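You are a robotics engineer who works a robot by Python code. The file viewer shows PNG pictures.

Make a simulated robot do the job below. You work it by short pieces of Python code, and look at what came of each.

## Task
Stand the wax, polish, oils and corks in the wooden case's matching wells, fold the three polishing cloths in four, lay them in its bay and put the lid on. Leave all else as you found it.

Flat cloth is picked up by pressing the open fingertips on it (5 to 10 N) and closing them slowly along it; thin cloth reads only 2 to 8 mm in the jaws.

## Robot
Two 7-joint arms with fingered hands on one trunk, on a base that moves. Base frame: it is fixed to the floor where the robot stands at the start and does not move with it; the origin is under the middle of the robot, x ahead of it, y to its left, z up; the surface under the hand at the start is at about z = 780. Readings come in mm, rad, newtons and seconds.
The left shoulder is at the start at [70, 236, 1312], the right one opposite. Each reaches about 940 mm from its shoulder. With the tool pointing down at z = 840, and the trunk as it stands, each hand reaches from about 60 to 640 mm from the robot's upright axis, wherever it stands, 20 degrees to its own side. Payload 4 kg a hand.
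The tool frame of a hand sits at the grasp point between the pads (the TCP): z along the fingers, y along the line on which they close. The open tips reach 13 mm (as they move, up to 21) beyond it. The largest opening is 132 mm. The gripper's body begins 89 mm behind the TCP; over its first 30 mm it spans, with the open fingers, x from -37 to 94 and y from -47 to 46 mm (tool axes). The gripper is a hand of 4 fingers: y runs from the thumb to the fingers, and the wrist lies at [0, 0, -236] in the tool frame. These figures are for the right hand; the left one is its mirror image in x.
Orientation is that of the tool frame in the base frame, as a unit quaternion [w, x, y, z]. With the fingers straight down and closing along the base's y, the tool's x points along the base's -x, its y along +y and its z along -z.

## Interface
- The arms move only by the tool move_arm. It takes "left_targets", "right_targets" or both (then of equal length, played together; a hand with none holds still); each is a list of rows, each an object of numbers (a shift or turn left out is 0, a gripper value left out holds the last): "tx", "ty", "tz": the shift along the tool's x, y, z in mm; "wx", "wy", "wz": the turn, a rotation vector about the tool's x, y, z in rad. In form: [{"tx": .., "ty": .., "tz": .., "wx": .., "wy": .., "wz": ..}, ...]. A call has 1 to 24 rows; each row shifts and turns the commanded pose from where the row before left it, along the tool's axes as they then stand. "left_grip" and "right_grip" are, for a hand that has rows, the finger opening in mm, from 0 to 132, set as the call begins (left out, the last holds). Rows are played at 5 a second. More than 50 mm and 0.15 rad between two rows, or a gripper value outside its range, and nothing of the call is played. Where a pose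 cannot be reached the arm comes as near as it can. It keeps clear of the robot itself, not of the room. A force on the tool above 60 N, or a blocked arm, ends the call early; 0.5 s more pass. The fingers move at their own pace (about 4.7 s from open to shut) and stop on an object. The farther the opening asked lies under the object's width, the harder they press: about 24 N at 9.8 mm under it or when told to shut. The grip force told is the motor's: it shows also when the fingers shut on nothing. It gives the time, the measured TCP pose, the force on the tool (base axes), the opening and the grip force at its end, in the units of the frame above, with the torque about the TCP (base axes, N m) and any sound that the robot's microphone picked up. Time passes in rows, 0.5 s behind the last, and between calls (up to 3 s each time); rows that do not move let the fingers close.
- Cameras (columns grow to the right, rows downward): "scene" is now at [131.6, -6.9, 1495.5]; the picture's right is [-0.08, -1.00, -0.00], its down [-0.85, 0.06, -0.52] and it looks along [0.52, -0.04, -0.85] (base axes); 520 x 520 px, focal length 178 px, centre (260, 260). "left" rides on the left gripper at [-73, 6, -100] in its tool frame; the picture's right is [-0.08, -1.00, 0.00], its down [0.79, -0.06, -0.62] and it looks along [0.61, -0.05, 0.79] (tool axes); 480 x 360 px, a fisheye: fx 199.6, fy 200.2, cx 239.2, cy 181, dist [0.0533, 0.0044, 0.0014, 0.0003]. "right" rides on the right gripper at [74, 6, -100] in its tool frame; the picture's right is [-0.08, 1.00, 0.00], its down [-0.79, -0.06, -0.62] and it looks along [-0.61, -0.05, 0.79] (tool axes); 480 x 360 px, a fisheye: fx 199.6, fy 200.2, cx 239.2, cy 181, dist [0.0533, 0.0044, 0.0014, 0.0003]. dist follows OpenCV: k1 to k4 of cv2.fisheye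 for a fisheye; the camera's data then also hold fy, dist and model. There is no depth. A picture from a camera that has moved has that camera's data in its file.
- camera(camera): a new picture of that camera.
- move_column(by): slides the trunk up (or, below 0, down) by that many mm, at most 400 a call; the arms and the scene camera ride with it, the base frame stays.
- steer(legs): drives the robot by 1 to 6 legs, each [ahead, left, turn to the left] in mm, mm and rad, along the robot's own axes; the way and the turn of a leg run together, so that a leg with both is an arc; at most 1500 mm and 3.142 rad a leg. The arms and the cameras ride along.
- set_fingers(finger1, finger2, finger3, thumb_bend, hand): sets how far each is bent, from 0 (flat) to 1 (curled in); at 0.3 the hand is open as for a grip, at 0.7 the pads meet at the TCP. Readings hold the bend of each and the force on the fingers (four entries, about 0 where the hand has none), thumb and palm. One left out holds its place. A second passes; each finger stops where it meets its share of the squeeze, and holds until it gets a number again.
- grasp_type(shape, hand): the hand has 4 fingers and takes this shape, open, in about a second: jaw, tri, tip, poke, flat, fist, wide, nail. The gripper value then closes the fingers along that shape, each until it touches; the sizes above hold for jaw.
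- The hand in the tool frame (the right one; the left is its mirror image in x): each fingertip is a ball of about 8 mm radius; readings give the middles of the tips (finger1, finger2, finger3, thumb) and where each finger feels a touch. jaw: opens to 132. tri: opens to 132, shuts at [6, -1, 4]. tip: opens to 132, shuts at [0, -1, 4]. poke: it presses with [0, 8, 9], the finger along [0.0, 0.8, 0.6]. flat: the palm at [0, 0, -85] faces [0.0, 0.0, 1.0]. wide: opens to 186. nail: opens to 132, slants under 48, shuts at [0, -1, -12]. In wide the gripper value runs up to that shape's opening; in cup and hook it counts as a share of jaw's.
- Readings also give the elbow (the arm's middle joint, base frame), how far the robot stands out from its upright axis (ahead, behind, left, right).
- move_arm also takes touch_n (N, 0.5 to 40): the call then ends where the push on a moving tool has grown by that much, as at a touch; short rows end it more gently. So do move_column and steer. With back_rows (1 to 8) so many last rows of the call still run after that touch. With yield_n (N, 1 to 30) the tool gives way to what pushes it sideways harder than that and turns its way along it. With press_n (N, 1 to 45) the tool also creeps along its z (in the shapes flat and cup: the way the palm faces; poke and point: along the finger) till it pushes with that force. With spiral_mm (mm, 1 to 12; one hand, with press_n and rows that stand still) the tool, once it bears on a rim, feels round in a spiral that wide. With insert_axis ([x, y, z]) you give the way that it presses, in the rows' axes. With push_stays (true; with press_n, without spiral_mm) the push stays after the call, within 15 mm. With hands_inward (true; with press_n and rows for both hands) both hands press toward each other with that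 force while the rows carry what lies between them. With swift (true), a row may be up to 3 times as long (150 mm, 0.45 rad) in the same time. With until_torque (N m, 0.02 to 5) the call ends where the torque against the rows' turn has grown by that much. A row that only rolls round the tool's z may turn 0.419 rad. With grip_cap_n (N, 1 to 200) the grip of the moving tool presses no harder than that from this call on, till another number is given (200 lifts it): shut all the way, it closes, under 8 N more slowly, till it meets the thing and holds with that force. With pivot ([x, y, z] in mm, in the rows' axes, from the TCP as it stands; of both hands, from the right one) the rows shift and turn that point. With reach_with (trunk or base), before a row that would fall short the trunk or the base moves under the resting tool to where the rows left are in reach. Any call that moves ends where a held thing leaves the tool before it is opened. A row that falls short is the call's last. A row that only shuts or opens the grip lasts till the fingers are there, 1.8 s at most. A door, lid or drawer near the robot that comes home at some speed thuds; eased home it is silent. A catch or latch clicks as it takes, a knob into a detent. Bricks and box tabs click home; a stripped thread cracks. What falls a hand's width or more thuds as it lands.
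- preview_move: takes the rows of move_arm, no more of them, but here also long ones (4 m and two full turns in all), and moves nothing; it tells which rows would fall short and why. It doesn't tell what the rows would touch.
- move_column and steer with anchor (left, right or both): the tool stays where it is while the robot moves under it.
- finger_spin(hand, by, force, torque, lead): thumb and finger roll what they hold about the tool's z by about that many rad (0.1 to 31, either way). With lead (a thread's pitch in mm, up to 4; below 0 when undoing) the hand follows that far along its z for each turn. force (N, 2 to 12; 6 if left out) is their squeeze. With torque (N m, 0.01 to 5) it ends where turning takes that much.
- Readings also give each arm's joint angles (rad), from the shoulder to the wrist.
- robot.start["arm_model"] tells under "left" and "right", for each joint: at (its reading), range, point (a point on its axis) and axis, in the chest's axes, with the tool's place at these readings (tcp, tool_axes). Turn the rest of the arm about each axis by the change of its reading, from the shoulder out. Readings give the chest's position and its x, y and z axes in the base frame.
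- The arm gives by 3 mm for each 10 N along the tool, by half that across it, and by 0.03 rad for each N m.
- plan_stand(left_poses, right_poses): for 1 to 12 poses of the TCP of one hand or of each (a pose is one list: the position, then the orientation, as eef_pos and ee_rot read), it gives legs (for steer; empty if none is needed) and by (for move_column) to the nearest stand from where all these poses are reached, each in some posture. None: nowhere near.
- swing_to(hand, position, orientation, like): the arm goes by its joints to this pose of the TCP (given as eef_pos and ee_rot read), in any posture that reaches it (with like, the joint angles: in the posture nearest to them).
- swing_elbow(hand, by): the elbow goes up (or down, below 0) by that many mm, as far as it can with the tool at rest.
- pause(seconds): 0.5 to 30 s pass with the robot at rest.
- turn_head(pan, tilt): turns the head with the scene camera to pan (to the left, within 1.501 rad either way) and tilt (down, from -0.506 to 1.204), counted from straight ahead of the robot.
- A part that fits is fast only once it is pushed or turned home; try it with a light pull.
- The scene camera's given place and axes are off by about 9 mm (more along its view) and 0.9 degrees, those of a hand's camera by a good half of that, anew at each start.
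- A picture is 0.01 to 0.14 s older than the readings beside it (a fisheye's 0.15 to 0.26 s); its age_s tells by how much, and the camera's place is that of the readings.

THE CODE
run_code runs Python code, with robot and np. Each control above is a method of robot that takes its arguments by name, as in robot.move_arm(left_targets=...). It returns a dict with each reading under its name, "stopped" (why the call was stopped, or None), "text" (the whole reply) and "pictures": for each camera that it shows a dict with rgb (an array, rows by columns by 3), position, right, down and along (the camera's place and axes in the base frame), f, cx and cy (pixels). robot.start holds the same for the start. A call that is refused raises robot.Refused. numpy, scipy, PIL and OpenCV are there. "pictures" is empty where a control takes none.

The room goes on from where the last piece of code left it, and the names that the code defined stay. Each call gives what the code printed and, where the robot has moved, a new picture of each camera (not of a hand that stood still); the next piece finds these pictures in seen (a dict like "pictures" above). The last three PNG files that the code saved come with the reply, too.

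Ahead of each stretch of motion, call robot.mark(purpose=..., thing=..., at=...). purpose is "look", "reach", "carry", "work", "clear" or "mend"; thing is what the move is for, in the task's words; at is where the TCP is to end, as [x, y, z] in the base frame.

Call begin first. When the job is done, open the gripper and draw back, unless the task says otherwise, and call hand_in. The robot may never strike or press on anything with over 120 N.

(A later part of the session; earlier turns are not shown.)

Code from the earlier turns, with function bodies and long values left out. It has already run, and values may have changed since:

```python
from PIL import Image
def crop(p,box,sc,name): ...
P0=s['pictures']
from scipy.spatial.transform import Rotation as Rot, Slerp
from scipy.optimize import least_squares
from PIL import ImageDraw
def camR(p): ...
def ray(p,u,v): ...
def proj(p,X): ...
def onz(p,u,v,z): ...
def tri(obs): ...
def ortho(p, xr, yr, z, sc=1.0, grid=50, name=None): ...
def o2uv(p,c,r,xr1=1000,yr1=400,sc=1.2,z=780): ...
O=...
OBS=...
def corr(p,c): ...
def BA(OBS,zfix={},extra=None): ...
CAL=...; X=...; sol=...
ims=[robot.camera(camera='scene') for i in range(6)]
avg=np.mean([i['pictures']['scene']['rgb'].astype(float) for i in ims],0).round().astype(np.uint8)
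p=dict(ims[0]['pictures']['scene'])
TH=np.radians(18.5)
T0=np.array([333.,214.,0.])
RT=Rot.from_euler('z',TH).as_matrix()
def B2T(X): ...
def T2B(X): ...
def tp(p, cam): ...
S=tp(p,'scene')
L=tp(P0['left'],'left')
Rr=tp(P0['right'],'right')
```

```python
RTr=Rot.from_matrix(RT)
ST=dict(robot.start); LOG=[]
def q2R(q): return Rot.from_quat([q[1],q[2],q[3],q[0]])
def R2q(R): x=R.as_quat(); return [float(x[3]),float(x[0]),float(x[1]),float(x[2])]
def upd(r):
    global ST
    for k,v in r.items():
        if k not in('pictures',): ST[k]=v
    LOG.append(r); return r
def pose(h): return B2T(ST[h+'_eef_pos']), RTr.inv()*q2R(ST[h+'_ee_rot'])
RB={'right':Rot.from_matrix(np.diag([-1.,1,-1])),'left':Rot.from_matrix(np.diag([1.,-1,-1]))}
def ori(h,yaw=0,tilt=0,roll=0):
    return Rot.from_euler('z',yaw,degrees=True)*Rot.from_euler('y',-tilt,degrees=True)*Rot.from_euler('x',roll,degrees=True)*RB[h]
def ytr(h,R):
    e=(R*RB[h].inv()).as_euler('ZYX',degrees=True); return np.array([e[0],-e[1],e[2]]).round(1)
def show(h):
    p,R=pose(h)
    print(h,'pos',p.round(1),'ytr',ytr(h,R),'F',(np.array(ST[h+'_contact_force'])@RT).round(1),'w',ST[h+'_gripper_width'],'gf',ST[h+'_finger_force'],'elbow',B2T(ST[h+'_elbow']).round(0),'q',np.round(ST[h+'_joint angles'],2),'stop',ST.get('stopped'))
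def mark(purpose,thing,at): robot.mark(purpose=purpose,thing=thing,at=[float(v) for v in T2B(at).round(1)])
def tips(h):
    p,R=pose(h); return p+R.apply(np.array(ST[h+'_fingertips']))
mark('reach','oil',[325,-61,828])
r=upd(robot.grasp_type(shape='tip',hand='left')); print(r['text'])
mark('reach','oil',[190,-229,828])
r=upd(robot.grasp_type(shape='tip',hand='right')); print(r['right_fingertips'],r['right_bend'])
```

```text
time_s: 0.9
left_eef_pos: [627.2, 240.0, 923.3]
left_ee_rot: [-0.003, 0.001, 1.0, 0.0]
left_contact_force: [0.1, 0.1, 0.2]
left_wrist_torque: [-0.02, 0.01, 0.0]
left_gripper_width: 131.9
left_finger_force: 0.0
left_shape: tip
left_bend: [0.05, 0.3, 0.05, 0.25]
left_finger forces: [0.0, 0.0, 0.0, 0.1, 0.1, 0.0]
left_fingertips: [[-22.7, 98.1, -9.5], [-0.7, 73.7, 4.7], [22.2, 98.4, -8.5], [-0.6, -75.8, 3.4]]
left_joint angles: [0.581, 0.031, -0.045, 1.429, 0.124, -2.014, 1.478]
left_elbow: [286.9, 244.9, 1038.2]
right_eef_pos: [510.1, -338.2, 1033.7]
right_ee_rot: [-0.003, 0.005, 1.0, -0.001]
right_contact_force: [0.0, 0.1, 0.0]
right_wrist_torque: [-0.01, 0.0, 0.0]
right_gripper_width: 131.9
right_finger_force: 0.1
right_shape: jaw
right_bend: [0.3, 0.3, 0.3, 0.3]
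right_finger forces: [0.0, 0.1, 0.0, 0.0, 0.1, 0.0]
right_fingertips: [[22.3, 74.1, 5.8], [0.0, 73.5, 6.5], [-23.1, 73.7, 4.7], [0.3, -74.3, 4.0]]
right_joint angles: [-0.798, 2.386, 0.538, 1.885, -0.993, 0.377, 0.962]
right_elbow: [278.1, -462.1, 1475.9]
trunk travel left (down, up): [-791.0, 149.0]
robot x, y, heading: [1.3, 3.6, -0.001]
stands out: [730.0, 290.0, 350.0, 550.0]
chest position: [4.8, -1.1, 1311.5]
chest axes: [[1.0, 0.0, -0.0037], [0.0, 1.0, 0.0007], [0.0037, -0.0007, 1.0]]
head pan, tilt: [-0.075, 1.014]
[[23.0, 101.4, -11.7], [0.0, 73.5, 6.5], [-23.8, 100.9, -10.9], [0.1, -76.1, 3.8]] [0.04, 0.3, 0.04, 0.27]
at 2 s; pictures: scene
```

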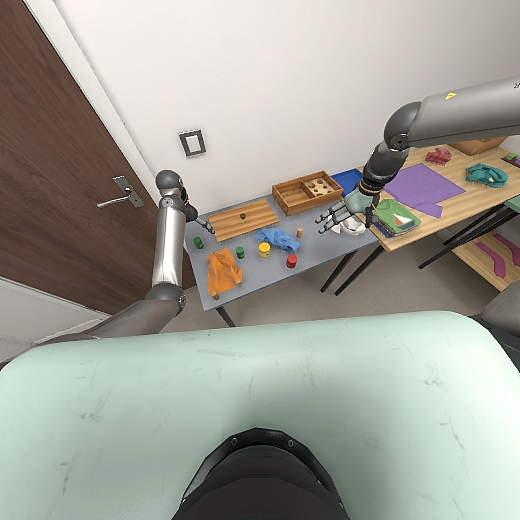

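```python
AM=robot.start['arm_model']
def fk(h,q):
    m=AM[h]; R=np.eye(3); t=np.zeros(3); pts=[]
    for i in range(7):
        ax=np.array(m['axis'][i]); ax/=np.linalg.norm(ax); pt=np.array(m['point'][i])
        pts.append(R@pt+t)
        Ri=Rot.from_rotvec(ax*(q[i]-m['at'][i])).as_matrix()
        t=R@(pt-Ri@pt)+t; R=R@Ri
    return R@np.array(m['tcp'])+t, R@np.array(m['tool_axes']).T, np.array(pts)
def chestT():
    return B2T(ST['chest position']), RT.T@np.array(ST['chest axes']).T
def stand(a,b,hd,z=1311.5): return np.array([a,b,z]),Rot.from_euler('z',hd,degrees=True).as_matrix()
def ik(h,p,R,ch=None,q0=None):
    c,Rc=ch or chestT(); pl=Rc.T@(np.asarray(p,float)-c); Rl=Rc.T@R.as_matrix()
    rg=np.array(AM[h]['range']); q0=np.clip(np.array(ST[h+'_joint angles']) if q0 is None else q0,rg[:,0]+.03,rg[:,1]-.03)
    def f(q):
        t,Rr,_=fk(h,q); return np.r_[t-pl,200*Rot.from_matrix(Rr@Rl.T).as_rotvec(),0.5*(q-q0)]
    s=least_squares(f,q0,bounds=(rg[:,0]+.02,rg[:,1]-.02))
    return s.x,np.linalg.norm(s.fun[:6]),(Rc@fk(h,s.x)[2].T).T+c
CMD={}
def start_pose(h):
    return CMD.get(h) or pose(h)
def dense(p0,R0,wps,blend=40):
    # wps: list of (pos,Rot); corners rounded
    P=[np.array(p0,float)]+[np.array(w[0],float) for w in wps]; Rs=[R0]+[w[1] for w in wps]
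    n=len(P); pts=[];us=[]
    L=[np.linalg.norm(P[i+1]-P[i]) for i in range(n-1)]
    cut=[0]+[min(blend,L[i-1]*.5,L[i]*.5) for i in range(1,n-1)]+[0]
    for i in range(n-1):
        l=max(L[i],1e-6); s0=cut[i]/l; s1=1-cut[i+1]/l
        for s in np.linspace(s0,s1,40): pts.append(P[i]+s*(P[i+1]-P[i])); us.append(i+s)
        if i<n-2 and cut[i+1]>0:
            l2=max(L[i+1],1e-6); s2=cut[i+1]/l2
            A=P[i]+s1*(P[i+1]-P[i]); C=P[i+1]+s2*(P[i+2]-P[i+1])
            for t in np.linspace(0,1,20)[1:-1]:
                pts.append((1-t)**2*A+2*t*(1-t)*P[i+1]+t*t*C); us.append((1-t)*(i+s1)+t*(i+1+s2))
    sl=Slerp(np.arange(n),Rot.concatenate(Rs))
    pts=np.array(pts); us=np.clip(us,0,n-1); RR=sl(us)
    return pts,us,sl,RR
def plan(h,wps,step=40,astep=.13,blend=40,n=None,ease=True):
    p0,R0=start_pose(h); pts,us,sl,RR=dense(p0,R0,wps,blend)
    c=np.maximum(np.linalg.norm(np.diff(pts,axis=0),axis=1)/step,(RR[:-1].inv()*RR[1:]).magnitude()/astep)+1e-9
    c=np.r_[0,np.cumsum(c)]
    need=max(1,int(np.ceil(c[-1]+(1.0 if ease and c[-1]>1.0 else 0)-1e-6)))
    if n is None: n=need
    w=np.ones(n)
    if ease and n>2: w[0]=.55; w[-1]=.45
    s=np.cumsum(w)/w.sum()*c[-1]
    return [(np.array([np.interp(x,c,pts[:,k]) for k in range(3)]),sl(np.interp(x,c,us))) for x in s]
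def torows(p0,R0,poses):
    rows=[]
    for p,R in poses:
        d=R0.inv().apply(p-p0); w=(R0.inv()*R).as_rotvec()
        rows.append(dict(zip(['tx','ty','tz','wx','wy','wz'],[float(v) for v in np.r_[d,w]]))); p0,R0=p,R
    return rows
def plans(W,**k):
    Pn={h:plan(h,W[h],**k) for h in W}; n=max(len(v) for v in Pn.values())
    k=dict(k); k['n']=n
    return {h:plan(h,W[h],**k) for h in W}
def prev(left=None,right=None,**k):
    W={h:w for h,w in (('left',left),('right',right)) if w}; Pn=plans(W,**k)
    n=len(next(iter(Pn.values())))
    if n>24: Pn=plans(W,**{**k,'n':24})
    r=robot.preview_move(**{h+'_targets':torows(*start_pose(h),Pn[h]) for h in W}); print(n,'rows:',r['text'])
def run(Pn,grip={},hold=0,**kw):
    Pn={h:list(v)+[v[-1]]*hold for h,v in Pn.items()}
    n=len(next(iter(Pn.values()))); r=None
    for i in range(0,n,24):
        a={h+'_targets':torows(*start_pose(h),Pn[h][i:i+24]) for h in Pn}
        if i==0: a.update({h+'_grip':float(g) for h,g in grip.items() if g is not None})
        r=upd(robot.move_arm(**a,**kw))
        for h in Pn:
            tgt=Pn[h][i:i+24][-1]; p,R=pose(h)
            ok=not r['stopped'] and not kw.get('press_n') and np.linalg.norm(p-tgt[0])<4 and (R.inv()*tgt[1]).magnitude()<.03
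            CMD[h]=tgt if ok else None
        if r['stopped']: break
    for h in Pn:
        show(h); print('   err',(pose(h)[0]-Pn[h][-1][0]).round(1),round(float((pose(h)[1].inv()*Pn[h][-1][1]).magnitude()),3))
    ex=[l for l in r['text'].split('\n') if not any(l.startswith(x) for x in ('left_','right_','time_s','trunk','robot x','stands','chest','head'))]
    if ex: print('  ',' | '.join(ex))
    return r
def go(left=None,right=None,lg=None,rg=None,hold=0,step=40,astep=.13,blend=40,n=None,ease=True,**kw):
    W={h:w for h,w in (('left',left),('right',right)) if w}
    return run(plans(W,step=step,astep=astep,blend=blend,n=n,ease=ease),{h:g for h,g in (('left',lg),('right',rg)) if h in W},hold,**kw)
show('left');show('right')
for h in ['left','right']:
    c,Rc=chestT(); print(h,Rc@fk(h,ST[h+'_joint angles'])[0]+c)
for st in [stand(-230,-560,-18.5),stand(-230,-560,-18.5,1250),stand(-240,-600,-10,1250)]:
  print(st[0])
  for h,p_,y in [('left',(372,-853,845),-30),('left',(427,-788,845),-25),('left',(33,-63,830),20),('right',(483,-853,845),10),('right',(482,-788,845),10),('right',(159,-339,830),40),('right',(53,-427,830),40)]:
    q0=np.array(ST[h+'_joint angles']); 
    if h=='left': q0[6]-=3
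    q,e,pt=ik(h,p_,ori(h,y,20),st,q0); print(' ',h,p_,round(e,1),q.round(2),pt[3].round(0))
```

```text
left pos [287.2 -68.7 923.3] ytr [161.4   0.3   0. ] F [0.  0.1 0. ] w 131.9 gf 0.0 elbow [ -34.   44. 1038.] q [ 0.58  0.03 -0.04  1.43  0.12 -2.01  1.48] stop None
right pos [  -7.3 -579.9 1033.8] ytr [-19.1  -0.3  -0.1] F [0.  0.1 0. ] w 132.0 gf 0.0 elbow [-267. -624. 1476.] q [-0.8   2.39  0.54  1.88 -0.99  0.38  0.96] stop None
left [283.556 -66.676 925.142]
right [ -10.142 -578.008 1036.567]
[-230.  -560.  1311.5]
  left (372, -853, 845) 0.0 [ 0.63 -0.3  -0.53  0.98  0.2  -1.34 -1.36] [  73. -537. 1063.]
  left (427, -788, 845) 0.0 [ 0.63 -0.22 -0.42  1.02  0.18 -1.35 -1.39] [  90. -510. 1058.]
  left (33, -63, 830) 0.0 [ 0.46 -0.19  2.02  2.2   0.04 -1.76 -2.98] [  30. -439.  996.]
  right (483, -853, 845) 215.6 [-1.13  2.55  0.57  1.75 -0.19 -0.03  0.61] [  -35. -1063.  1416.]
  right (482, -788, 845) 235.9 [-1.13  2.55  0.62  1.82 -0.2  -0.06  0.64] [  -34. -1062.  1417.]
  right (159, -339, 830) 372.7 [-1.13  2.55  0.79  2.45 -0.17 -0.18  0.45] [  -33. -1059.  1421.]
  right (53, -427, 830) 293.2 [-1.13  2.55  0.67  2.49 -0.16 -0.16  0.4 ] [  -34. -1062.  1418.]
[-230 -560 1250]
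  left (372, -853, 845) 0.0 [ 0.66 -0.29 -0.54  1.12  0.18 -1.5  -1.34] [  82. -535. 1007.]
  left (427, -788, 845) 0.0 [ 0.66 -0.2  -0.43  1.15  0.17 -1.51 -1.38] [  99. -509. 1003.]
  left (33, -63, 830) 0.0 [ 0.19 -0.21  1.72  2.33  0.39 -1.95 -2.98] [ -47. -416.  910.]
  right (483, -853, 845) 179.2 [-1.13  2.55  0.65  1.72 -0.25 -0.01  0.62] [  -34. -1062.  1356.]
  right (482, -788, 845) 200.3 [-1.13  2.55  0.7   1.8  -0.26 -0.04  0.65] [  -33. -1061.  1357.]
  right (159, -339, 830) 340.5 [-1.13  2.55  0.88  2.46 -0.2  -0.17  0.51] [  -32. -1058.  1362.]
  right (53, -427, 830) 259.8 [-1.13  2.55  0.78  2.49 -0.21 -0.13  0.48] [  -33. -1060.  1359.]
[-240 -600 1250]
  left (372, -853, 845) 0.0 [ 0.67 -0.37 -0.56  1.05  0.14 -1.46 -1.39] [  56. -555. 1018.]
  left (427, -788, 845) 0.0 [ 0.7  -0.29 -0.44  1.04  0.13 -1.46 -1.43] [  76. -531. 1018.]
  left (33, -63, 830) 0.0 [ 0.15 -0.16  1.46  2.25  0.34 -1.91 -2.84] [ -83. -414.  907.]
  right (483, -853, 845) 139.7 [-1.13  2.55  0.6   1.68 -0.28 -0.    0.72] [   28. -1068.  1355.]
  right (482, -788, 845) 163.2 [-1.13  2.55  0.65  1.76 -0.28 -0.04  0.76] [   28. -1067.  1356.]
  right (159, -339, 830) 335.3 [-1.13  2.55  0.88  2.4  -0.21 -0.17  0.62] [   29. -1063.  1362.]
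  right (53, -427, 830) 260.7 [-1.13  2.55  0.79  2.49 -0.23 -0.19  0.61] [   29. -1065.  1359.]
at 2 s; pictures: none, as the robot has not moved
```

```python
rng=np.random.default_rng(0)
def sols(h,p,R,ch=None,N=30):
    rg=np.array(AM[h]['range']); out=[]
    for i in range(N):
        q,e,pt=ik(h,p,R,ch,rg[:,0]+rng.random(7)*(rg[:,1]-rg[:,0]))
        if e<1: out.append((min((q-rg[:,0]).min(),(rg[:,1]-q).min()),q,pt[3]))
    out.sort(key=lambda o:-o[0]); return out
for h,p_,y,st in [('right',(170,-245,890),20,None),('right',(483,-853,845),10,stand(-230,-560,-18.5)),('right',(159,-339,830),40,stand(-230,-560,-18.5)),('left',(300,-61,890),-10,None),('left',(33,-63,830),20,stand(-230,-560,-18.5))]:
    print(h,p_)
    for m,q,e in sols(h,p_,ori(h,y,20),st)[:8]: print('  ',round(m,2),q.round(2),e.round(0))
```

```text
right (170, -245, 890)
   0.57 [ 1.56  0.21 -1.96  1.55 -0.9  -0.22  0.64] [ -79. -495. 1296.]
   0.28 [ 1.25  0.27 -1.5   1.49 -1.19 -0.47  0.4 ] [-103. -506. 1204.]
   0.23 [ 1.19  0.27 -1.42  1.48 -1.23 -0.52  0.37] [-108. -504. 1189.]
   0.18 [ 0.29 -0.22 -0.38  1.63 -0.   -1.64 -1.83] [-246. -300.  998.]
   0.17 [ 1.12  0.26 -1.31  1.47 -1.29 -0.59  0.31] [-115. -498. 1169.]
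   0.16 [ 0.29 -0.24 -0.31  1.62 -0.27 -1.64 -1.62] [-245. -295.  999.]
   0.12 [ 0.33 -0.28 -0.18  1.57 -0.78 -1.66 -1.24] [-231. -289. 1007.]
   0.05 [ 0.97  0.21 -1.07  1.44 -1.41 -0.75  0.21] [-129. -480. 1129.]
right (483, -853, 845)
   0.26 [ 1.09 -0.09 -0.42  0.3  -0.64 -0.89 -1.14] [  74. -863. 1179.]
   0.2 [ 0.89 -0.21 -0.03  0.59 -0.03 -1.17 -1.88] [  50. -825. 1124.]
   0.17 [ 1.14 -0.1  -0.48  0.2  -0.66 -0.82 -1.1 ] [  81. -859. 1195.]
   0.13 [ 1.16 -0.11 -0.49  0.16 -0.66 -0.79 -1.09] [  84. -857. 1201.]
   0.11 [ 1.38 -0.14 -2.45  0.37 -0.59  0.53  0.54] [  93. -842. 1226.]
   0.04 [ 1.41 -0.13 -2.52  0.43 -0.52  0.54  0.63] [  94. -848. 1234.]
   0.02 [ 1.34 -0.22  2.54  0.25  0.65  0.55  2.03] [  88. -850. 1210.]
   0.02 [ 1.42 -0.13 -2.55  0.45 -0.5   0.54  0.66] [  95. -849. 1236.]
right (159, -339, 830)
   0.02 [ 0.26 -0.38 -1.2   1.33 -0.24 -1.42 -1.11] [-106. -684. 1014.]
   0.02 [ 0.26 -0.38 -1.2   1.33 -0.23 -1.42 -1.12] [-107. -684. 1014.]
   0.02 [ 0.26 -0.38 -1.19  1.32 -0.27 -1.42 -1.08] [-105. -684. 1015.]
   0.02 [ 0.26 -0.38 -1.19  1.32 -0.27 -1.42 -1.08] [-104. -685. 1015.]
   0.02 [ 0.27 -0.38 -1.19  1.32 -0.32 -1.42 -1.03] [-102. -686. 1016.]
   0.02 [ 0.26 -0.38 -1.2   1.32 -0.26 -1.42 -1.09] [-105. -684. 1014.]
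   0.02 [ 0.27 -0.38 -1.19  1.32 -0.33 -1.42 -1.02] [-102. -686. 1016.]
   0.02 [ 0.28 -0.38 -1.19  1.32 -0.35 -1.42 -1.  ] [-100. -686. 1016.]
left (300, -61, 890)
   0.36 [ 0.34  0.04 -0.01  1.64 -0.09 -1.64 -1.33] [-99.  71. 996.]
   0.36 [ 0.35  0.07 -0.12  1.64  0.3  -1.65 -1.62] [-94.  77. 997.]
   0.36 [ 0.36  0.02  0.06  1.63 -0.38 -1.65 -1.12] [-97.  66. 997.]
   0.36 [ 0.36  0.02  0.09  1.63 -0.47 -1.65 -1.05] [-95.  64. 998.]
   0.35 [ 0.39  0.    0.15  1.6  -0.73 -1.65 -0.86] [ -89.   57. 1002.]
   0.35 [ 0.4   0.1  -0.24  1.59  0.79 -1.66 -1.98] [ -79.   78. 1005.]
   0.31 [ 1.33  0.72 -1.59  1.52 -1.16 -0.44  0.87] [  82.  211. 1244.]
   0.05 [ 0.94  0.64 -0.94  1.46 -1.41 -0.75  0.65] [  52.  203. 1154.]
left (33, -63, 830)
   0.33 [ 2.4   1.23  1.86  2.18  0.8  -0.49  0.5 ] [  76.  -57. 1370.]
   0.32 [-0.27  1.89 -1.62  2.19  0.65 -0.46  0.44] [  33.  -40. 1387.]
   0.31 [ 0.46  1.96 -2.12  2.2   0.39 -0.42  0.34] [ -47.  -22. 1401.]
   0.31 [ 0.46  1.96 -2.12  2.2   0.39 -0.42  0.34] [ -48.  -22. 1401.]
   0.19 [ 0.6  -0.1   2.21  2.2  -0.37 -1.76 -2.81] [  77. -424. 1015.]
   0.17 [ 1.17  2.28 -2.4   2.2  -0.08 -0.4   0.14] [-196.  -28. 1372.]
   0.17 [-0.99  0.12  1.14  2.15 -1.22 -0.61 -0.3 ] [-334. -204. 1111.]
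   0.17 [ 1.18  2.28 -2.4   2.2  -0.09 -0.4   0.14] [-199.  -29. 1370.]
at 2 s; pictures: none, as the robot has not moved
```

```python
def swing(h,p,R,like=None):
    a=dict(hand=h,position=[float(v) for v in T2B(p)],orientation=R2q(RTr*R))
    if like is not None: a['like']=[float(v) for v in like]
    r=upd(robot.swing_to(**a)); CMD[h]=None; show(h); print('  err',(pose(h)[0]-p).round(1)); return r
def back(p,R,d): return np.array(p,float)-R.apply([0,0,d])
RR1=ori('right',5,20); RL1=ori('left',-10,20)
pr=back([190,-229,831],RR1,100); pl=back([325,-61,831],RL1,85)
q,e,pt=ik('right',pr,RR1,None,np.array([0.3,-0.2,-0.3,1.6,0,-1.64,-1.8])); print(q,e)
prev(left=[(pl,RL1)],astep=.145)
mark('reach','oil',pr)
swing('right',pr,RR1,q)
mark('reach','oil',pl)
go(left=[(pl,RL1)],lg=70,astep=.145);
```

```text
[ 0.344 -0.13  -0.58   1.726  0.105 -1.741 -1.48 ] 0.001281935705451509
22 rows: every row is in reach
left fingertips at the last pose, as now bent (base frame): [[620.0, 150.0, 915.0], [643.0, 182.0, 907.0], [663.0, 157.0, 931.0], [621.0, 331.0, 908.0]]
right pos [ 156.  -232.   925.2] ytr [ 5.1 20.2  0. ] F [ 0.   0.  -0.2] w 131.9 gf 0.0 elbow [-243. -328.  996.] q [ 0.33 -0.13 -0.57  1.75  0.07 -1.75 -1.46] stop None
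  err [0.  0.  0.2]
left pos [295.2 -55.4 912.2] ytr [-9.8 19.9 -0.2] F [-0.5  0.4 -0.2] w 70.4 gf 0.1 elbow [ -82.   18. 1013.] q [ 0.46 -0.12  0.34  1.62 -1.11 -1.79 -0.66] stop None
   err [-1.2  0.5  1.3] 0.005
   left joints allow a turn about the tool's z of: [2.443, -5.236]
at 14 s; pictures: scene, right, left
```

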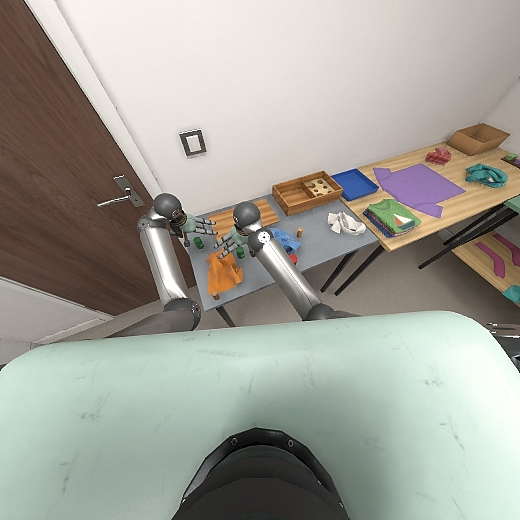

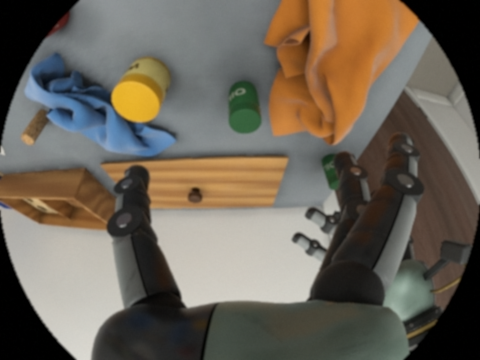

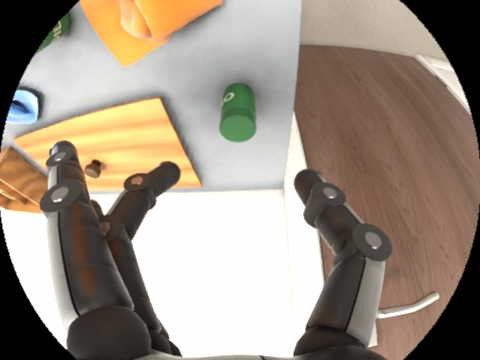

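```python
PICS={'s0':('scene',P0['scene']),'l0':('left',P0['left']),'r0':('right',P0['right'])}
def snap(cam,name=None,n=4):
    ims=[robot.camera(camera=cam)['pictures'][cam] for i in range(n)]
    p=dict(ims[-1]); p['rgb']=np.mean([i['rgb'].astype(float) for i in ims],0).round().astype(np.uint8)
    if name: PICS[name]=(cam,p)
    return tp(p,cam)
def V(name): return tp(PICS[name][1],PICS[name][0])
snap('left','l1');snap('right','r1');snap('scene','s1')
def zoom(name,box,sc,fn=None,step=10):
    p=PICS[name][1]; im=Image.fromarray(p['rgb']).crop(box); im=im.resize((int(im.width*sc),int(im.height*sc)),Image.BICUBIC)
    d=ImageDraw.Draw(im,'RGBA')
    if step:
        for u in range(-(-box[0]//step)*step,box[2],step):
            c=(u-box[0]+.5)*sc; d.line([(c,0),(c,6)],fill=(255,255,0,255)); d.text((c+2,6),str(u),fill=(255,255,0,255))
        for v in range(-(-box[1]//step)*step,box[3],step):
            c=(v-box[1]+.5)*sc; d.line([(0,c),(6,c)],fill=(255,255,0,255)); d.text((8,c-4),str(v),fill=(255,255,0,255))
    if fn: im.save(fn)
    return im
def sheet(ims,fn,cols=None):
    cols=cols or len(ims); w=max(i.width for i in ims); h=max(i.height for i in ims); rows=-(-len(ims)//cols)
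    o=Image.new('RGB',(w*cols,h*rows))
    for k,i in enumerate(ims): o.paste(i,((k%cols)*w,(k//cols)*h))
    o.save(fn)
def patch(name,c,r=40,sc=5,grid=10): return ortho(V(name),(c[0]-r,c[0]+r),(c[1]-r,c[1]+r),c[2],sc,grid)
sheet([patch('l0',(325,-61,835)),patch('l1',(325,-61,835)),patch('r0',(325,-61,835)),patch('l0',(190,-229,835)),patch('r1',(190,-229,835)),patch('r0',(190,-229,835))],'a.png',3)
sheet([patch('l0',(159,-339,835)),patch('r1',(159,-339,835)),patch('r0',(159,-339,835)),patch('l0',(310,-148,789)),patch('l1',(310,-148,789)),patch('r1',(310,-148,789))],'b.png',3)
sheet([patch('l1',(498,-147,789)),patch('r1',(498,-147,789)),patch('r0',(498,-147,789)),patch('l1',(307,-494,789)),patch('r1',(307,-494,789)),patch('r0',(307,-494,789))],'c.png',3)
```

```text
at 14 s; pictures: a.png, b.png, c.png
```

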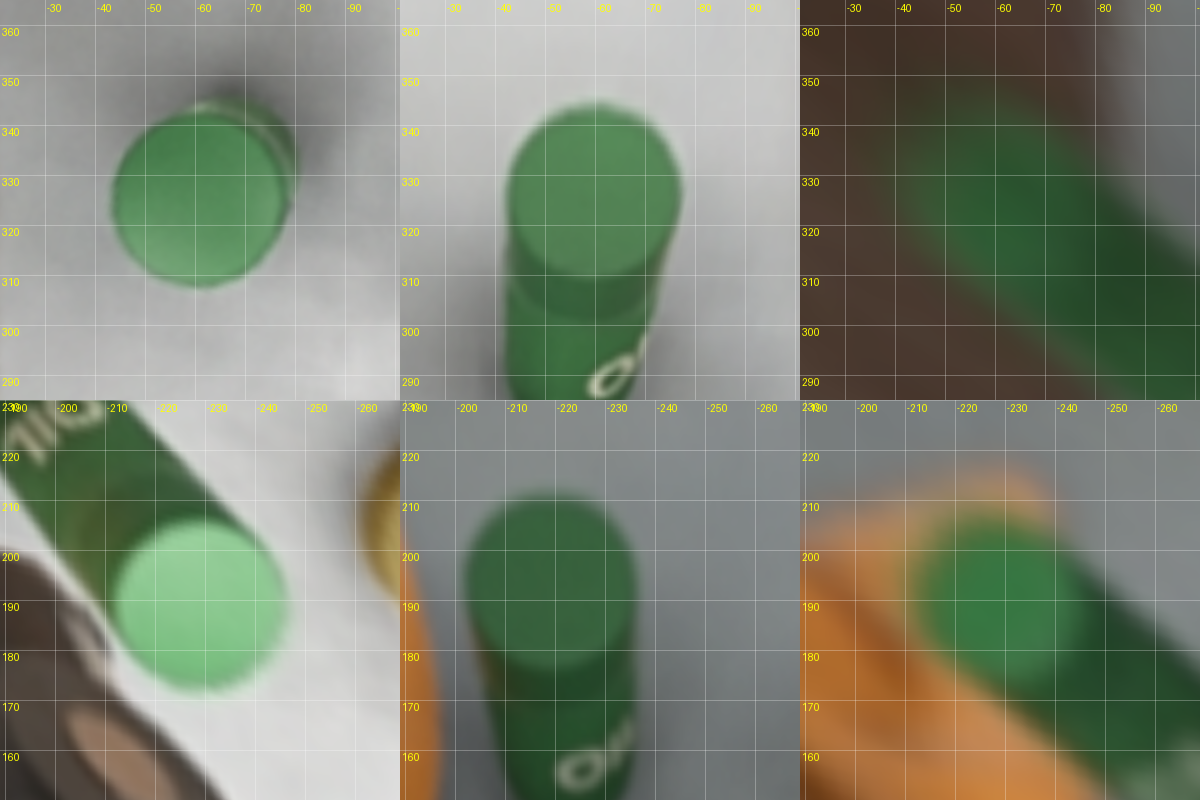

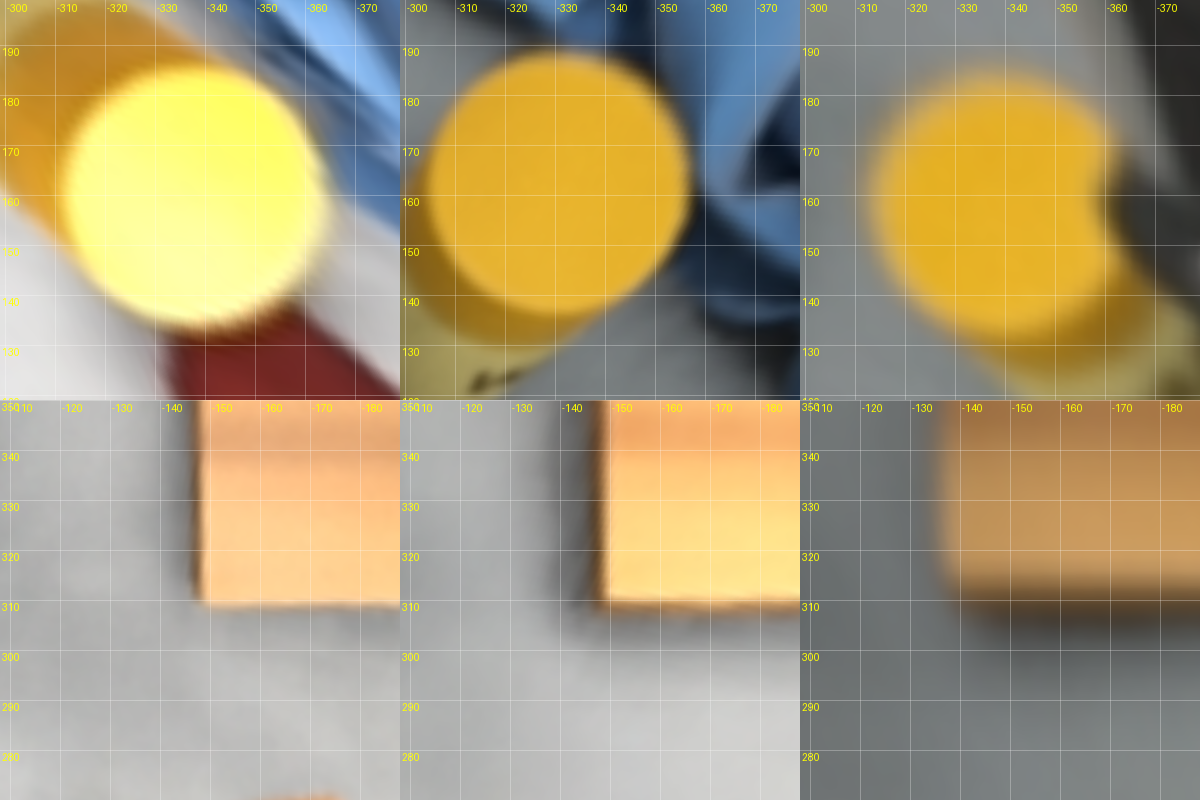

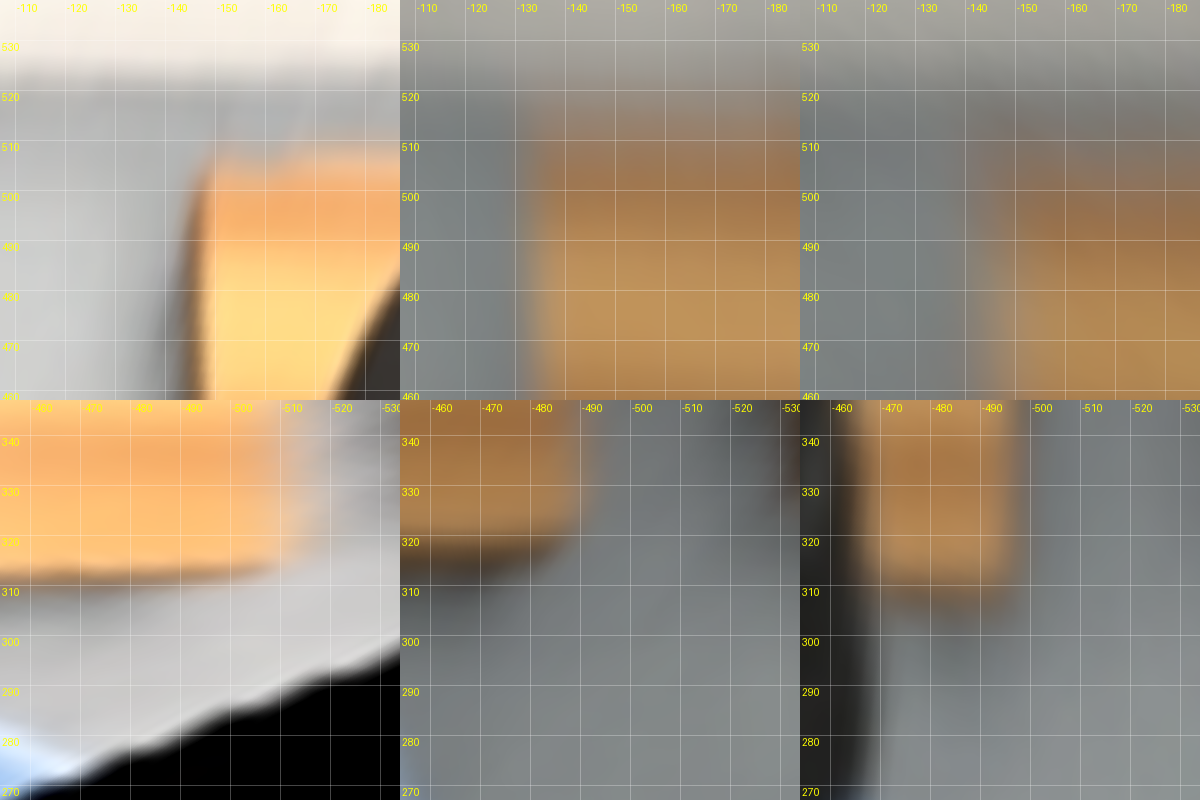

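```python
STATE={'l0':dict(robot.start),'r0':dict(robot.start),'l1':dict(ST),'r1':dict(ST)}
def tipsB(st,h): return np.array(st[h+'_eef_pos'])+q2R(st[h+'_ee_rot']).apply(np.array(st[h+'_fingertips']))
def sph(p,c,r):
    d=c-p['position']; D=np.linalg.norm(d); d/=D; e1=np.cross(d,[0,0,1.]); e1/=np.linalg.norm(e1); e2=np.cross(d,e1)
    t=np.linspace(0,2*np.pi,40)[:,None]; rr=r*np.sqrt(1-(r/D)**2)
    return proj(p,c-d*r*r/D+rr*(np.cos(t)*e1+np.sin(t)*e2))
ims=[]
for n,idx in [('l0',0),('l0',3),('l1',1),('l1',3),('r0',0),('r0',3),('r1',1),('r1',3)]:
    h,p_=PICS[n]; c=tipsB(STATE[n],h)[idx]; u,v=proj(p_,c); box=(int(u)-25,int(v)-25,int(u)+25,int(v)+25)
    im=zoom(n,box,6); d=ImageDraw.Draw(im)
    for pp,col in [(p_,'red'),(corr(p_,CAL[h]),'cyan')]:
        uv=(sph(pp,c,8)-box[:2]+.5)*6; d.line([tuple(x) for x in uv],fill=col)
    ims.append(im); print(n,idx,round(u,1),round(v,1))
sheet(ims,'a.png',4)
```

```text
l0 0 123.5 134.2
l0 3 344.8 179.1
l1 1 174.8 164.0
l1 3 307.0 174.7
r0 0 354.6 133.7
r0 3 133.7 178.3
r1 1 346.8 163.6
r1 3 132.1 179.4
at 14 s; pictures: a.png
```

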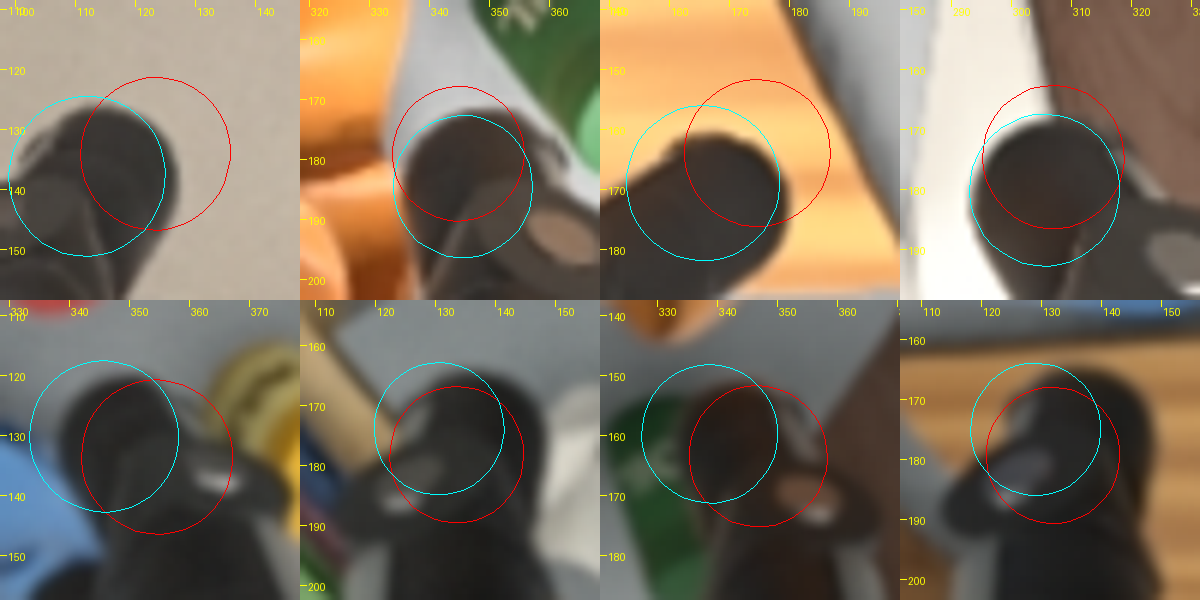

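```python
OB=[]  # (picname, point, uv, sigma)
for k,p_,n,uv in OBS: OB.append(({'scene':'s0','left':'l0','right':'r0'}[k],n,np.array(uv),.6))
OB=[o for o in OB if not(o[1]=='lfl')]
def addo(name,n,P,sig=.6): OB.append((name,n,proj(V(name),P),sig))
addo('l1','oilA',(327,-59.7,835)); addo('r1','oilB',(194,-219,835)); addo('r1','wax',(162.5,-330.8,835))
addo('l1','lnl',(310.5,-149,789)); addo('r1','lnl',(312,-136.5,789),.8); addo('l1','lfl',(507,-147,789),.8); addo('r1','lfl',(515,-133,789),1); addo('r0','lfl',(503,-146,789),1)
addo('l1','lnr',(313,-513,789),1.2); addo('r1','lnr',(319,-490,789),1)
TO=[('l0',0,(114,139)),('l0',3,(347,183)),('l1',1,(167.5,173)),('l1',3,(305.5,181)),('r0',0,(350.7,133)),('r0',3,(137.5,175)),('r1',1,(345.3,163)),('r1',3,(137,176))]
def shifted(p,o):
    q=dict(p); q['position']=p['position']+o[:3]; M=Rot.from_rotvec(o[3:]).as_matrix()
    for k in ['right','down','along']: q[k]=M@p[k]
    return q
def BA2(extra=None,sp=2.5,sr=.004):
    names=sorted({o[1] for o in OB}); cams=['scene','left','right']; pn=sorted({o[0] for o in OB})
    X0=[]
    for n in names:
        X0.append(tri([(V(o[0]),*o[2]) for o in OB if o[1]==n])[0])
    n0=18+6*len(pn)
    def unpack(x): return {k:x[6*i:6*i+6] for i,k in enumerate(cams)},{k:x[18+6*i:24+6*i] for i,k in enumerate(pn)},{n:x[n0+3*i:n0+3+3*i] for i,n in enumerate(names)}
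    def f(x):
        C,D,X=unpack(x); r=[]; Q={}
        for k in pn:
            cam,p=PICS[k]; q=corr(p,C[cam]); q['position']=B2T(q['position'])
            for a in ['right','down','along']: q[a]=q[a]@RT
            Q[k]=shifted(q,D[k])
        for k,n,uv,sg in OB: r+=list((proj(Q[k],X[n])-uv)/sg)
        for k,i,uv in TO:
            h,p=PICS[k]; r+=list((proj(corr(p,C[h]),tipsB(STATE[k],h)[i])-uv)/1.3)
        for k in cams:
            s=1 if k=='scene' else .6
            r+=list(C[k][:3]/(np.array([5,5,8])*s))+list(C[k][3:]/(0.011*s))
        for k in pn: r+=list(D[k][:3]/(sp if k[0]!='s' else 1))+list(D[k][3:]/(sr if k[0]!='s' else .002))
        if extra: r+=extra(X)
        return np.array(r)
    s=least_squares(f,np.concatenate([CAL[k] for k in cams]+[np.zeros(6*len(pn))]+X0),x_scale='jac')
    return (*unpack(s.x),s)
ex=lambda X:[(X['tc'][2]-X['cnlb'][2])/1,(X['tc'][2]-780)/3,(X['lnl'][2]-X['lnr'][2])/1,(X['lnl'][2]-X['lfl'][2])/1,(X['oilA'][2]-X['oilB'][2])/1,(X['corkA'][2]-X['corkB'][2])/1]+[(X['cnlt'][2]-X[k][2])/1 for k in ['cflt','cfrt','cnrt']]
CAL,D,X,sol=BA2(ex); print(CAL,sol.cost); print(D)
for n in X: print(n,X[n].round(1))
print('oilA by l1',X['oilA']-D['l1'][:3],'oilB by r1',X['oilB']-D['r1'][:3])
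for nm,pt in [('l1','oilA'),('r1','oilB')]:
    uv=[o[2] for o in OB if o[0]==nm and o[1]==pt][0]; print(onz(V(nm),*uv,X[pt][2]-D[nm][2]))
```

```text
{'scene': array([ -1.464,   4.338, -18.514,  -0.013,  -0.003,   0.009]), 'left': array([ 1.915, -3.896,  6.518,  0.003,  0.004,  0.005]), 'right': array([-0.975,  1.529, -5.01 , -0.002,  0.001, -0.002])} 21.289081914952483
{'l0': array([-1.33 ,  0.114, -0.858,  0.001, -0.001,  0.002]), 'l1': array([ 1.017, -0.849, -1.023,  0.002, -0.   , -0.   ]), 'r0': array([ 1.782,  2.788,  2.214,  0.001, -0.002,  0.003]), 'r1': array([ 0.115, -3.117, -1.1  ,  0.001,  0.001, -0.004]), 's0': array([-0.253,  0.17 ,  0.155,  0.   ,  0.   , -0.   ])}
cflt [ 523.1 -551.1  848.6]
cfrt [ 533.9 -901.1  848.7]
cnlb [ 333.7 -553.   779.7]
cnlt [ 337.2 -555.1  848.7]
cnrt [ 336.5 -902.2  848.8]
corkA [ 32.5 -63.2 835.6]
corkB [ 183.3 -543.8  835.5]
lfl [ 504.1 -146.3  790. ]
lnl [ 309.3 -148.   789.9]
lnr [ 308.8 -494.8  790.2]
oilA [324.9 -60.7 836.5]
oilB [ 189.5 -228.3  836.5]
pol [  52.4 -427.7  833.2]
tc [ -0.3  -0.2 779.7]
wax [ 158.6 -338.4  835.5]
oilA by l1 [323.927 -59.813 837.534] oilB by r1 [ 189.359 -225.158  837.586]
[323.831 -59.836 837.534]
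[ 189.621 -224.696  837.586]
at 14 s; pictures: none, as the robot has not moved
```

```python
PP=np.array([0,-1,4.5])
def tcp(pp,R): return np.array(pp,float)-R.apply(PP)
def pinch(h):
    p,R=pose(h); return p+R.apply(PP)
gl=tcp([323.9,-59.8,828.5],RL1); gr=tcp([189.6,-224.8,828.5],RR1)
mark('reach','oils',gr)
go(left=[(back(gl,RL1,40),RL1),(gl,RL1)],right=[(back(gr,RR1,40),RR1),(gr,RR1)],lg=58,rg=58,n=12);
snap('left','l2');snap('right','r2'); STATE['l2']=STATE['r2']=dict(ST)
print(tips('left'),tips('right'))
sheet([patch('l2',(324,-60,837.5),50,5),patch('r2',(190,-225,837.5),50,5)],'a.png')
```

```text
left pos [307.5 -58.1 872. ] ytr [-9.7 19.9 -0.1] F [-0.3  0.5  0. ] w 58.2 gf 0.1 elbow [ -71.   66. 1010.] q [ 0.44  0.04  0.18  1.5  -1.06 -1.6  -0.55] stop None
   err [-14.7   2.5  39.3] 0.005
right pos [ 168.5 -227.1  887. ] ytr [ 5.1 20.  -0.1] F [-0.  -0.1 -0.1] w 62.1 gf 0.0 elbow [-244. -326.  995.] q [ 0.33 -0.13 -0.58  1.64  0.06 -1.64 -1.45] stop None
   err [-19.4  -3.2  54.3] 0.001
   right hand out of reach, approached as far as the arm can: row 6 (row 6: the arm would meet the robot's body; short by 9.0 mm and 0.0 rad) | left joints allow a turn about the tool's z of: [2.793, -5.585] | right joints allow a turn about the tool's z of: [5.411, 0.0]
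[[ 266.283 -152.328  873.985]
 [ 302.116  -95.1    867.775]
 [ 308.257 -160.345  889.632]
 [ 316.057  -19.772  868.26 ]] [[ 134.176 -127.953  889.762]
 [ 167.267 -190.592  881.928]
 [ 177.149 -123.542  905.582]
 [ 173.688 -269.129  884.576]]
at 16 s; pictures: scene, right, left, a.png
```

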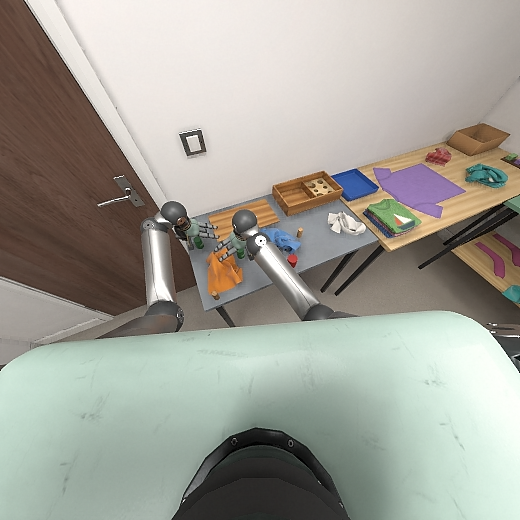

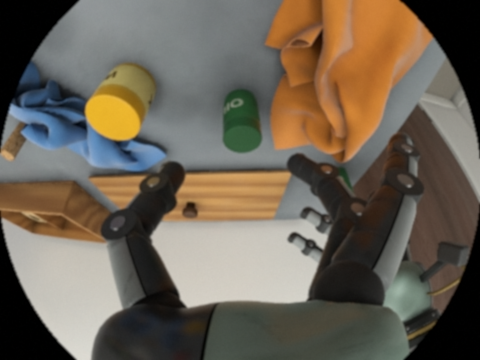

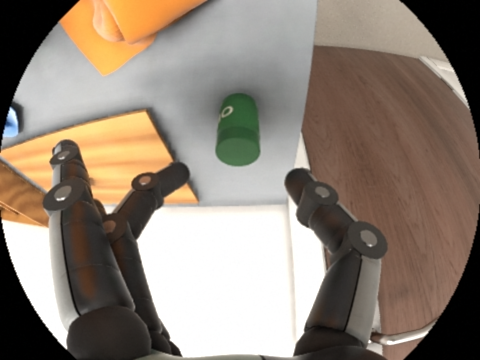

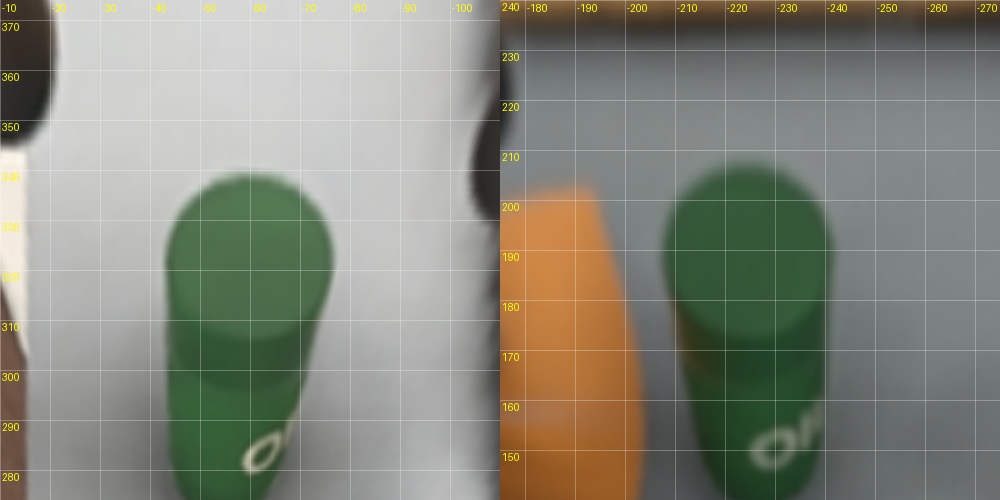

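```python
prev(right=[(gr,RR1)])
prev(left=[(gl,RL1)])
for yaw in [15,25,35,-10]:
    Rr_=ori('right',yaw,20); print(yaw); prev(right=[(tcp([189.6,-224.8,828.5],Rr_),Rr_)])
```

```text
3 rows: right hand would fall short: row 1, 2, 3 (row 1: the arm would meet the robot's body; short by 16.0 mm and 0.0 rad; another posture of the arm reaches the last pose; with reach_with the robot looks for a place from which the rows are in reach)
right fingertips at the last pose, as now bent (base frame): [[518.0, 145.0, 836.0], [569.0, 96.0, 828.0], [558.0, 162.0, 851.0], [600.0, 23.0, 829.0]]
3 rows: every row is in reach
left fingertips at the last pose, as now bent (base frame): [[648.0, 156.0, 834.0], [665.0, 222.0, 828.0], [690.0, 162.0, 850.0], [654.0, 297.0, 829.0]]
15
3 rows: right hand would fall short: row 1, 2, 3 (row 1: the arm would meet the robot's body; short by 16.0 mm and 0.052 rad; another posture of the arm reaches the last pose; with reach_with the robot looks for a place from which the rows are in reach)
right fingertips at the last pose, as now bent (base frame): [[505.0, 132.0, 836.0], [564.0, 93.0, 828.0], [541.0, 156.0, 852.0], [606.0, 26.0, 829.0]]
25
4 rows: right hand would fall short: row 1, 2, 3, 4 (row 1: the arm would meet the robot's body; short by 11.0 mm and 0.07 rad; another posture of the arm reaches the last pose; with reach_with the robot looks for a place from which the rows are in reach)
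right fingertips at the last pose, as now bent (base frame): [[494.0, 117.0, 836.0], [558.0, 89.0, 828.0], [525.0, 147.0, 852.0], [612.0, 31.0, 830.0]]
35
6 rows: right hand would fall short: row 1, 2, 3, 4, 5, 6 (row 1: the arm would meet the robot's body; short by 6.0 mm and 0.052 rad; another posture of the arm reaches the last pose; with reach_with the robot looks for a place from which the rows are in reach)
right fingertips at the last pose, as now bent (base frame): [[485.0, 100.0, 836.0], [554.0, 84.0, 828.0], [511.0, 135.0, 852.0], [617.0, 36.0, 830.0]]
-10
4 rows: every row is in reach
right fingertips at the last pose, as now bent (base frame): [[542.0, 159.0, 836.0], [579.0, 98.0, 828.0], [585.0, 165.0, 852.0], [590.0, 20.0, 830.0]]
at 16 s; pictures: scene
```

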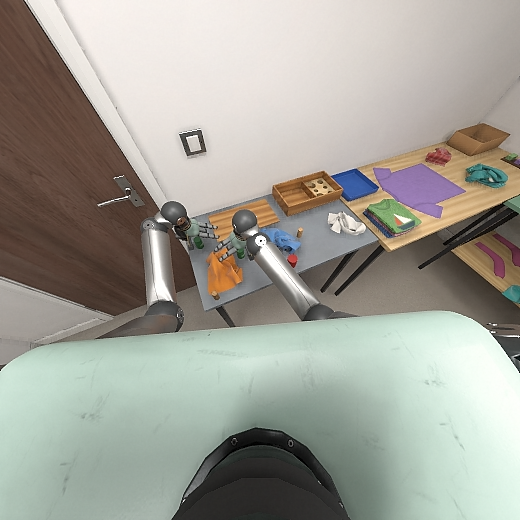

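```python
RR1=ori('right',-10,20)
gl=tcp([323.6,-59.8,828],RL1); gr=tcp([190,-224.6,828],RR1)
W=dict(left=[(gl,RL1)],right=[(back(gr,RR1,25),RR1),(gr,RR1)])
def reach_ok(left=None,right=None,**k):
    W={h:w for h,w in (('left',left),('right',right)) if w}; Pn=plans(W,**k)
    if len(next(iter(Pn.values())))>24: Pn=plans(W,**{**k,'n':24})
    t=robot.preview_move(**{h+'_targets':torows(*start_pose(h),Pn[h]) for h in W})['text']
    ok=t.startswith('every row is in reach')
    if not ok: print('PREVIEW:',t)
    return ok
if reach_ok(**W,n=6):
    mark('reach','oils',gr)
    go(**W,n=6)
    snap('left','l3');snap('right','r3'); STATE['l3']=STATE['r3']=dict(ST)
    print(tips('left'),tips('right'))
    sheet([patch('l3',(324,-60,836),50,5),patch('r3',(190,-225,836),50,5)],'a.png')
```

```text
left pos [322.  -59.6 832.3] ytr [-9.8 20.2 -0.3] F [-0.3  0.5  0.2] w 58.2 gf 0.1 elbow [ -54.  111. 1018.] q [ 0.45  0.2  -0.03  1.37 -0.96 -1.39 -0.46] stop None
   err [0.1 1.  0.1] 0.006
right pos [ 188.9 -223.8  831.7] ytr [-10.3  19.6   0.2] F [-0.4  0.  -0.2] w 58.0 gf 0.2 elbow [-226. -334. 1005.] q [ 0.4  -0.12 -0.71  1.42  0.2  -1.5  -1.19] stop None
   err [ 0.3 -0.5 -0.5] 0.008
   left joints allow a turn about the tool's z of: [4.189, -4.712] | right joints allow a turn about the tool's z of: [0.349, -4.538]
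[[ 280.624 -153.726  834.349]
 [ 316.627  -96.603  828.158]
 [ 322.495 -161.795  850.244]
 [ 330.744  -21.307  828.491]] [[ 182.083 -120.274  834.234]
 [ 197.33  -189.039  827.152]
 [ 223.899 -127.855  849.929]
 [ 183.591 -262.369  828.09 ]]
at 17 s; pictures: scene, right, left, a.png
```

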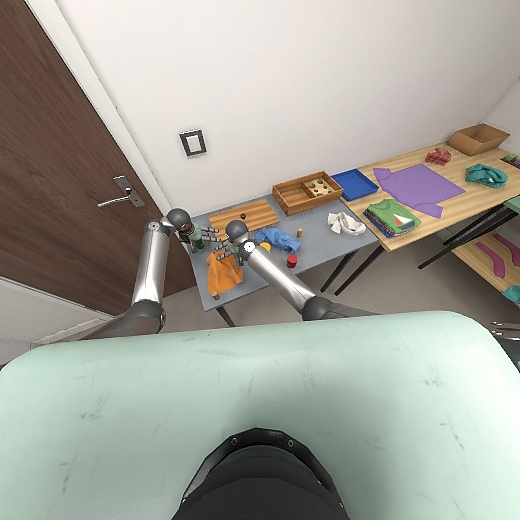

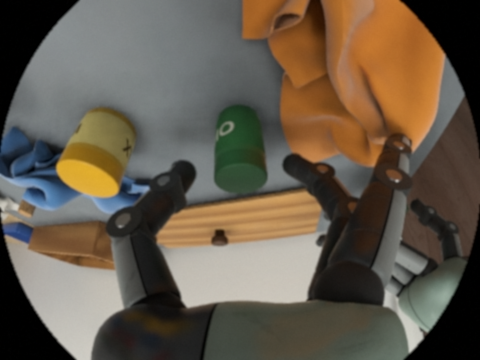

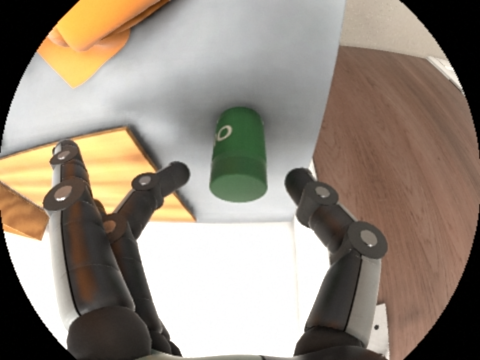

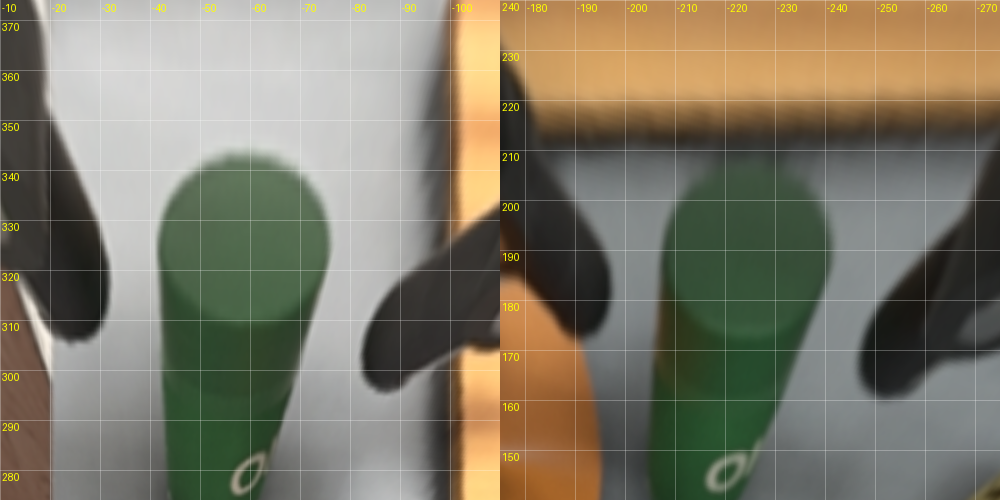

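```python
def still(hs,n=1,**kw):
    return run({h:[start_pose(h)]*n for h in hs},**kw)
still(['left','right'],1,grip={'left':0,'right':0},grip_cap_n=10)
print(ST['left_fingertips'],ST['right_fingertips'],ST['left_finger forces'],ST['right_finger forces'])
```

```text
left pos [321.9 -59.8 832.1] ytr [-10.   20.2  -0.2] F [-0.5  0.5  0. ] w 29.6 gf 10.1 elbow [ -54.  111. 1018.] q [ 0.45  0.2  -0.03  1.37 -0.96 -1.39 -0.46] stop None
   err [ 0.   0.7 -0.1] 0.005
right pos [ 188.6 -223.6  831.7] ytr [-10.2  19.6   0.2] F [-0.1  0.  -0.1] w 30.6 gf 10.0 elbow [-227. -334. 1005.] q [ 0.4  -0.12 -0.71  1.42  0.2  -1.5  -1.19] stop None
   err [-0.1 -0.2 -0.5] 0.007
   left joints allow a turn about the tool's z of: [4.189, -4.712] | right joints allow a turn about the tool's z of: [0.349, -4.538]
[[-22.8, 91.1, -2.8], [-0.2, 22.8, 5.2], [22.8, 90.7, -3.4], [-0.3, -24.9, 3.6]] [[22.5, 92.2, -2.3], [0.5, 22.3, 5.3], [-24.2, 92.1, -2.5], [0.2, -25.1, 3.4]] [0.0, 9.3, 0.0, 0.0, 9.3, 0.1] [0.0, 8.9, 0.1, 0.0, 8.9, 0.1]
at 19 s; pictures: scene, right, left
```

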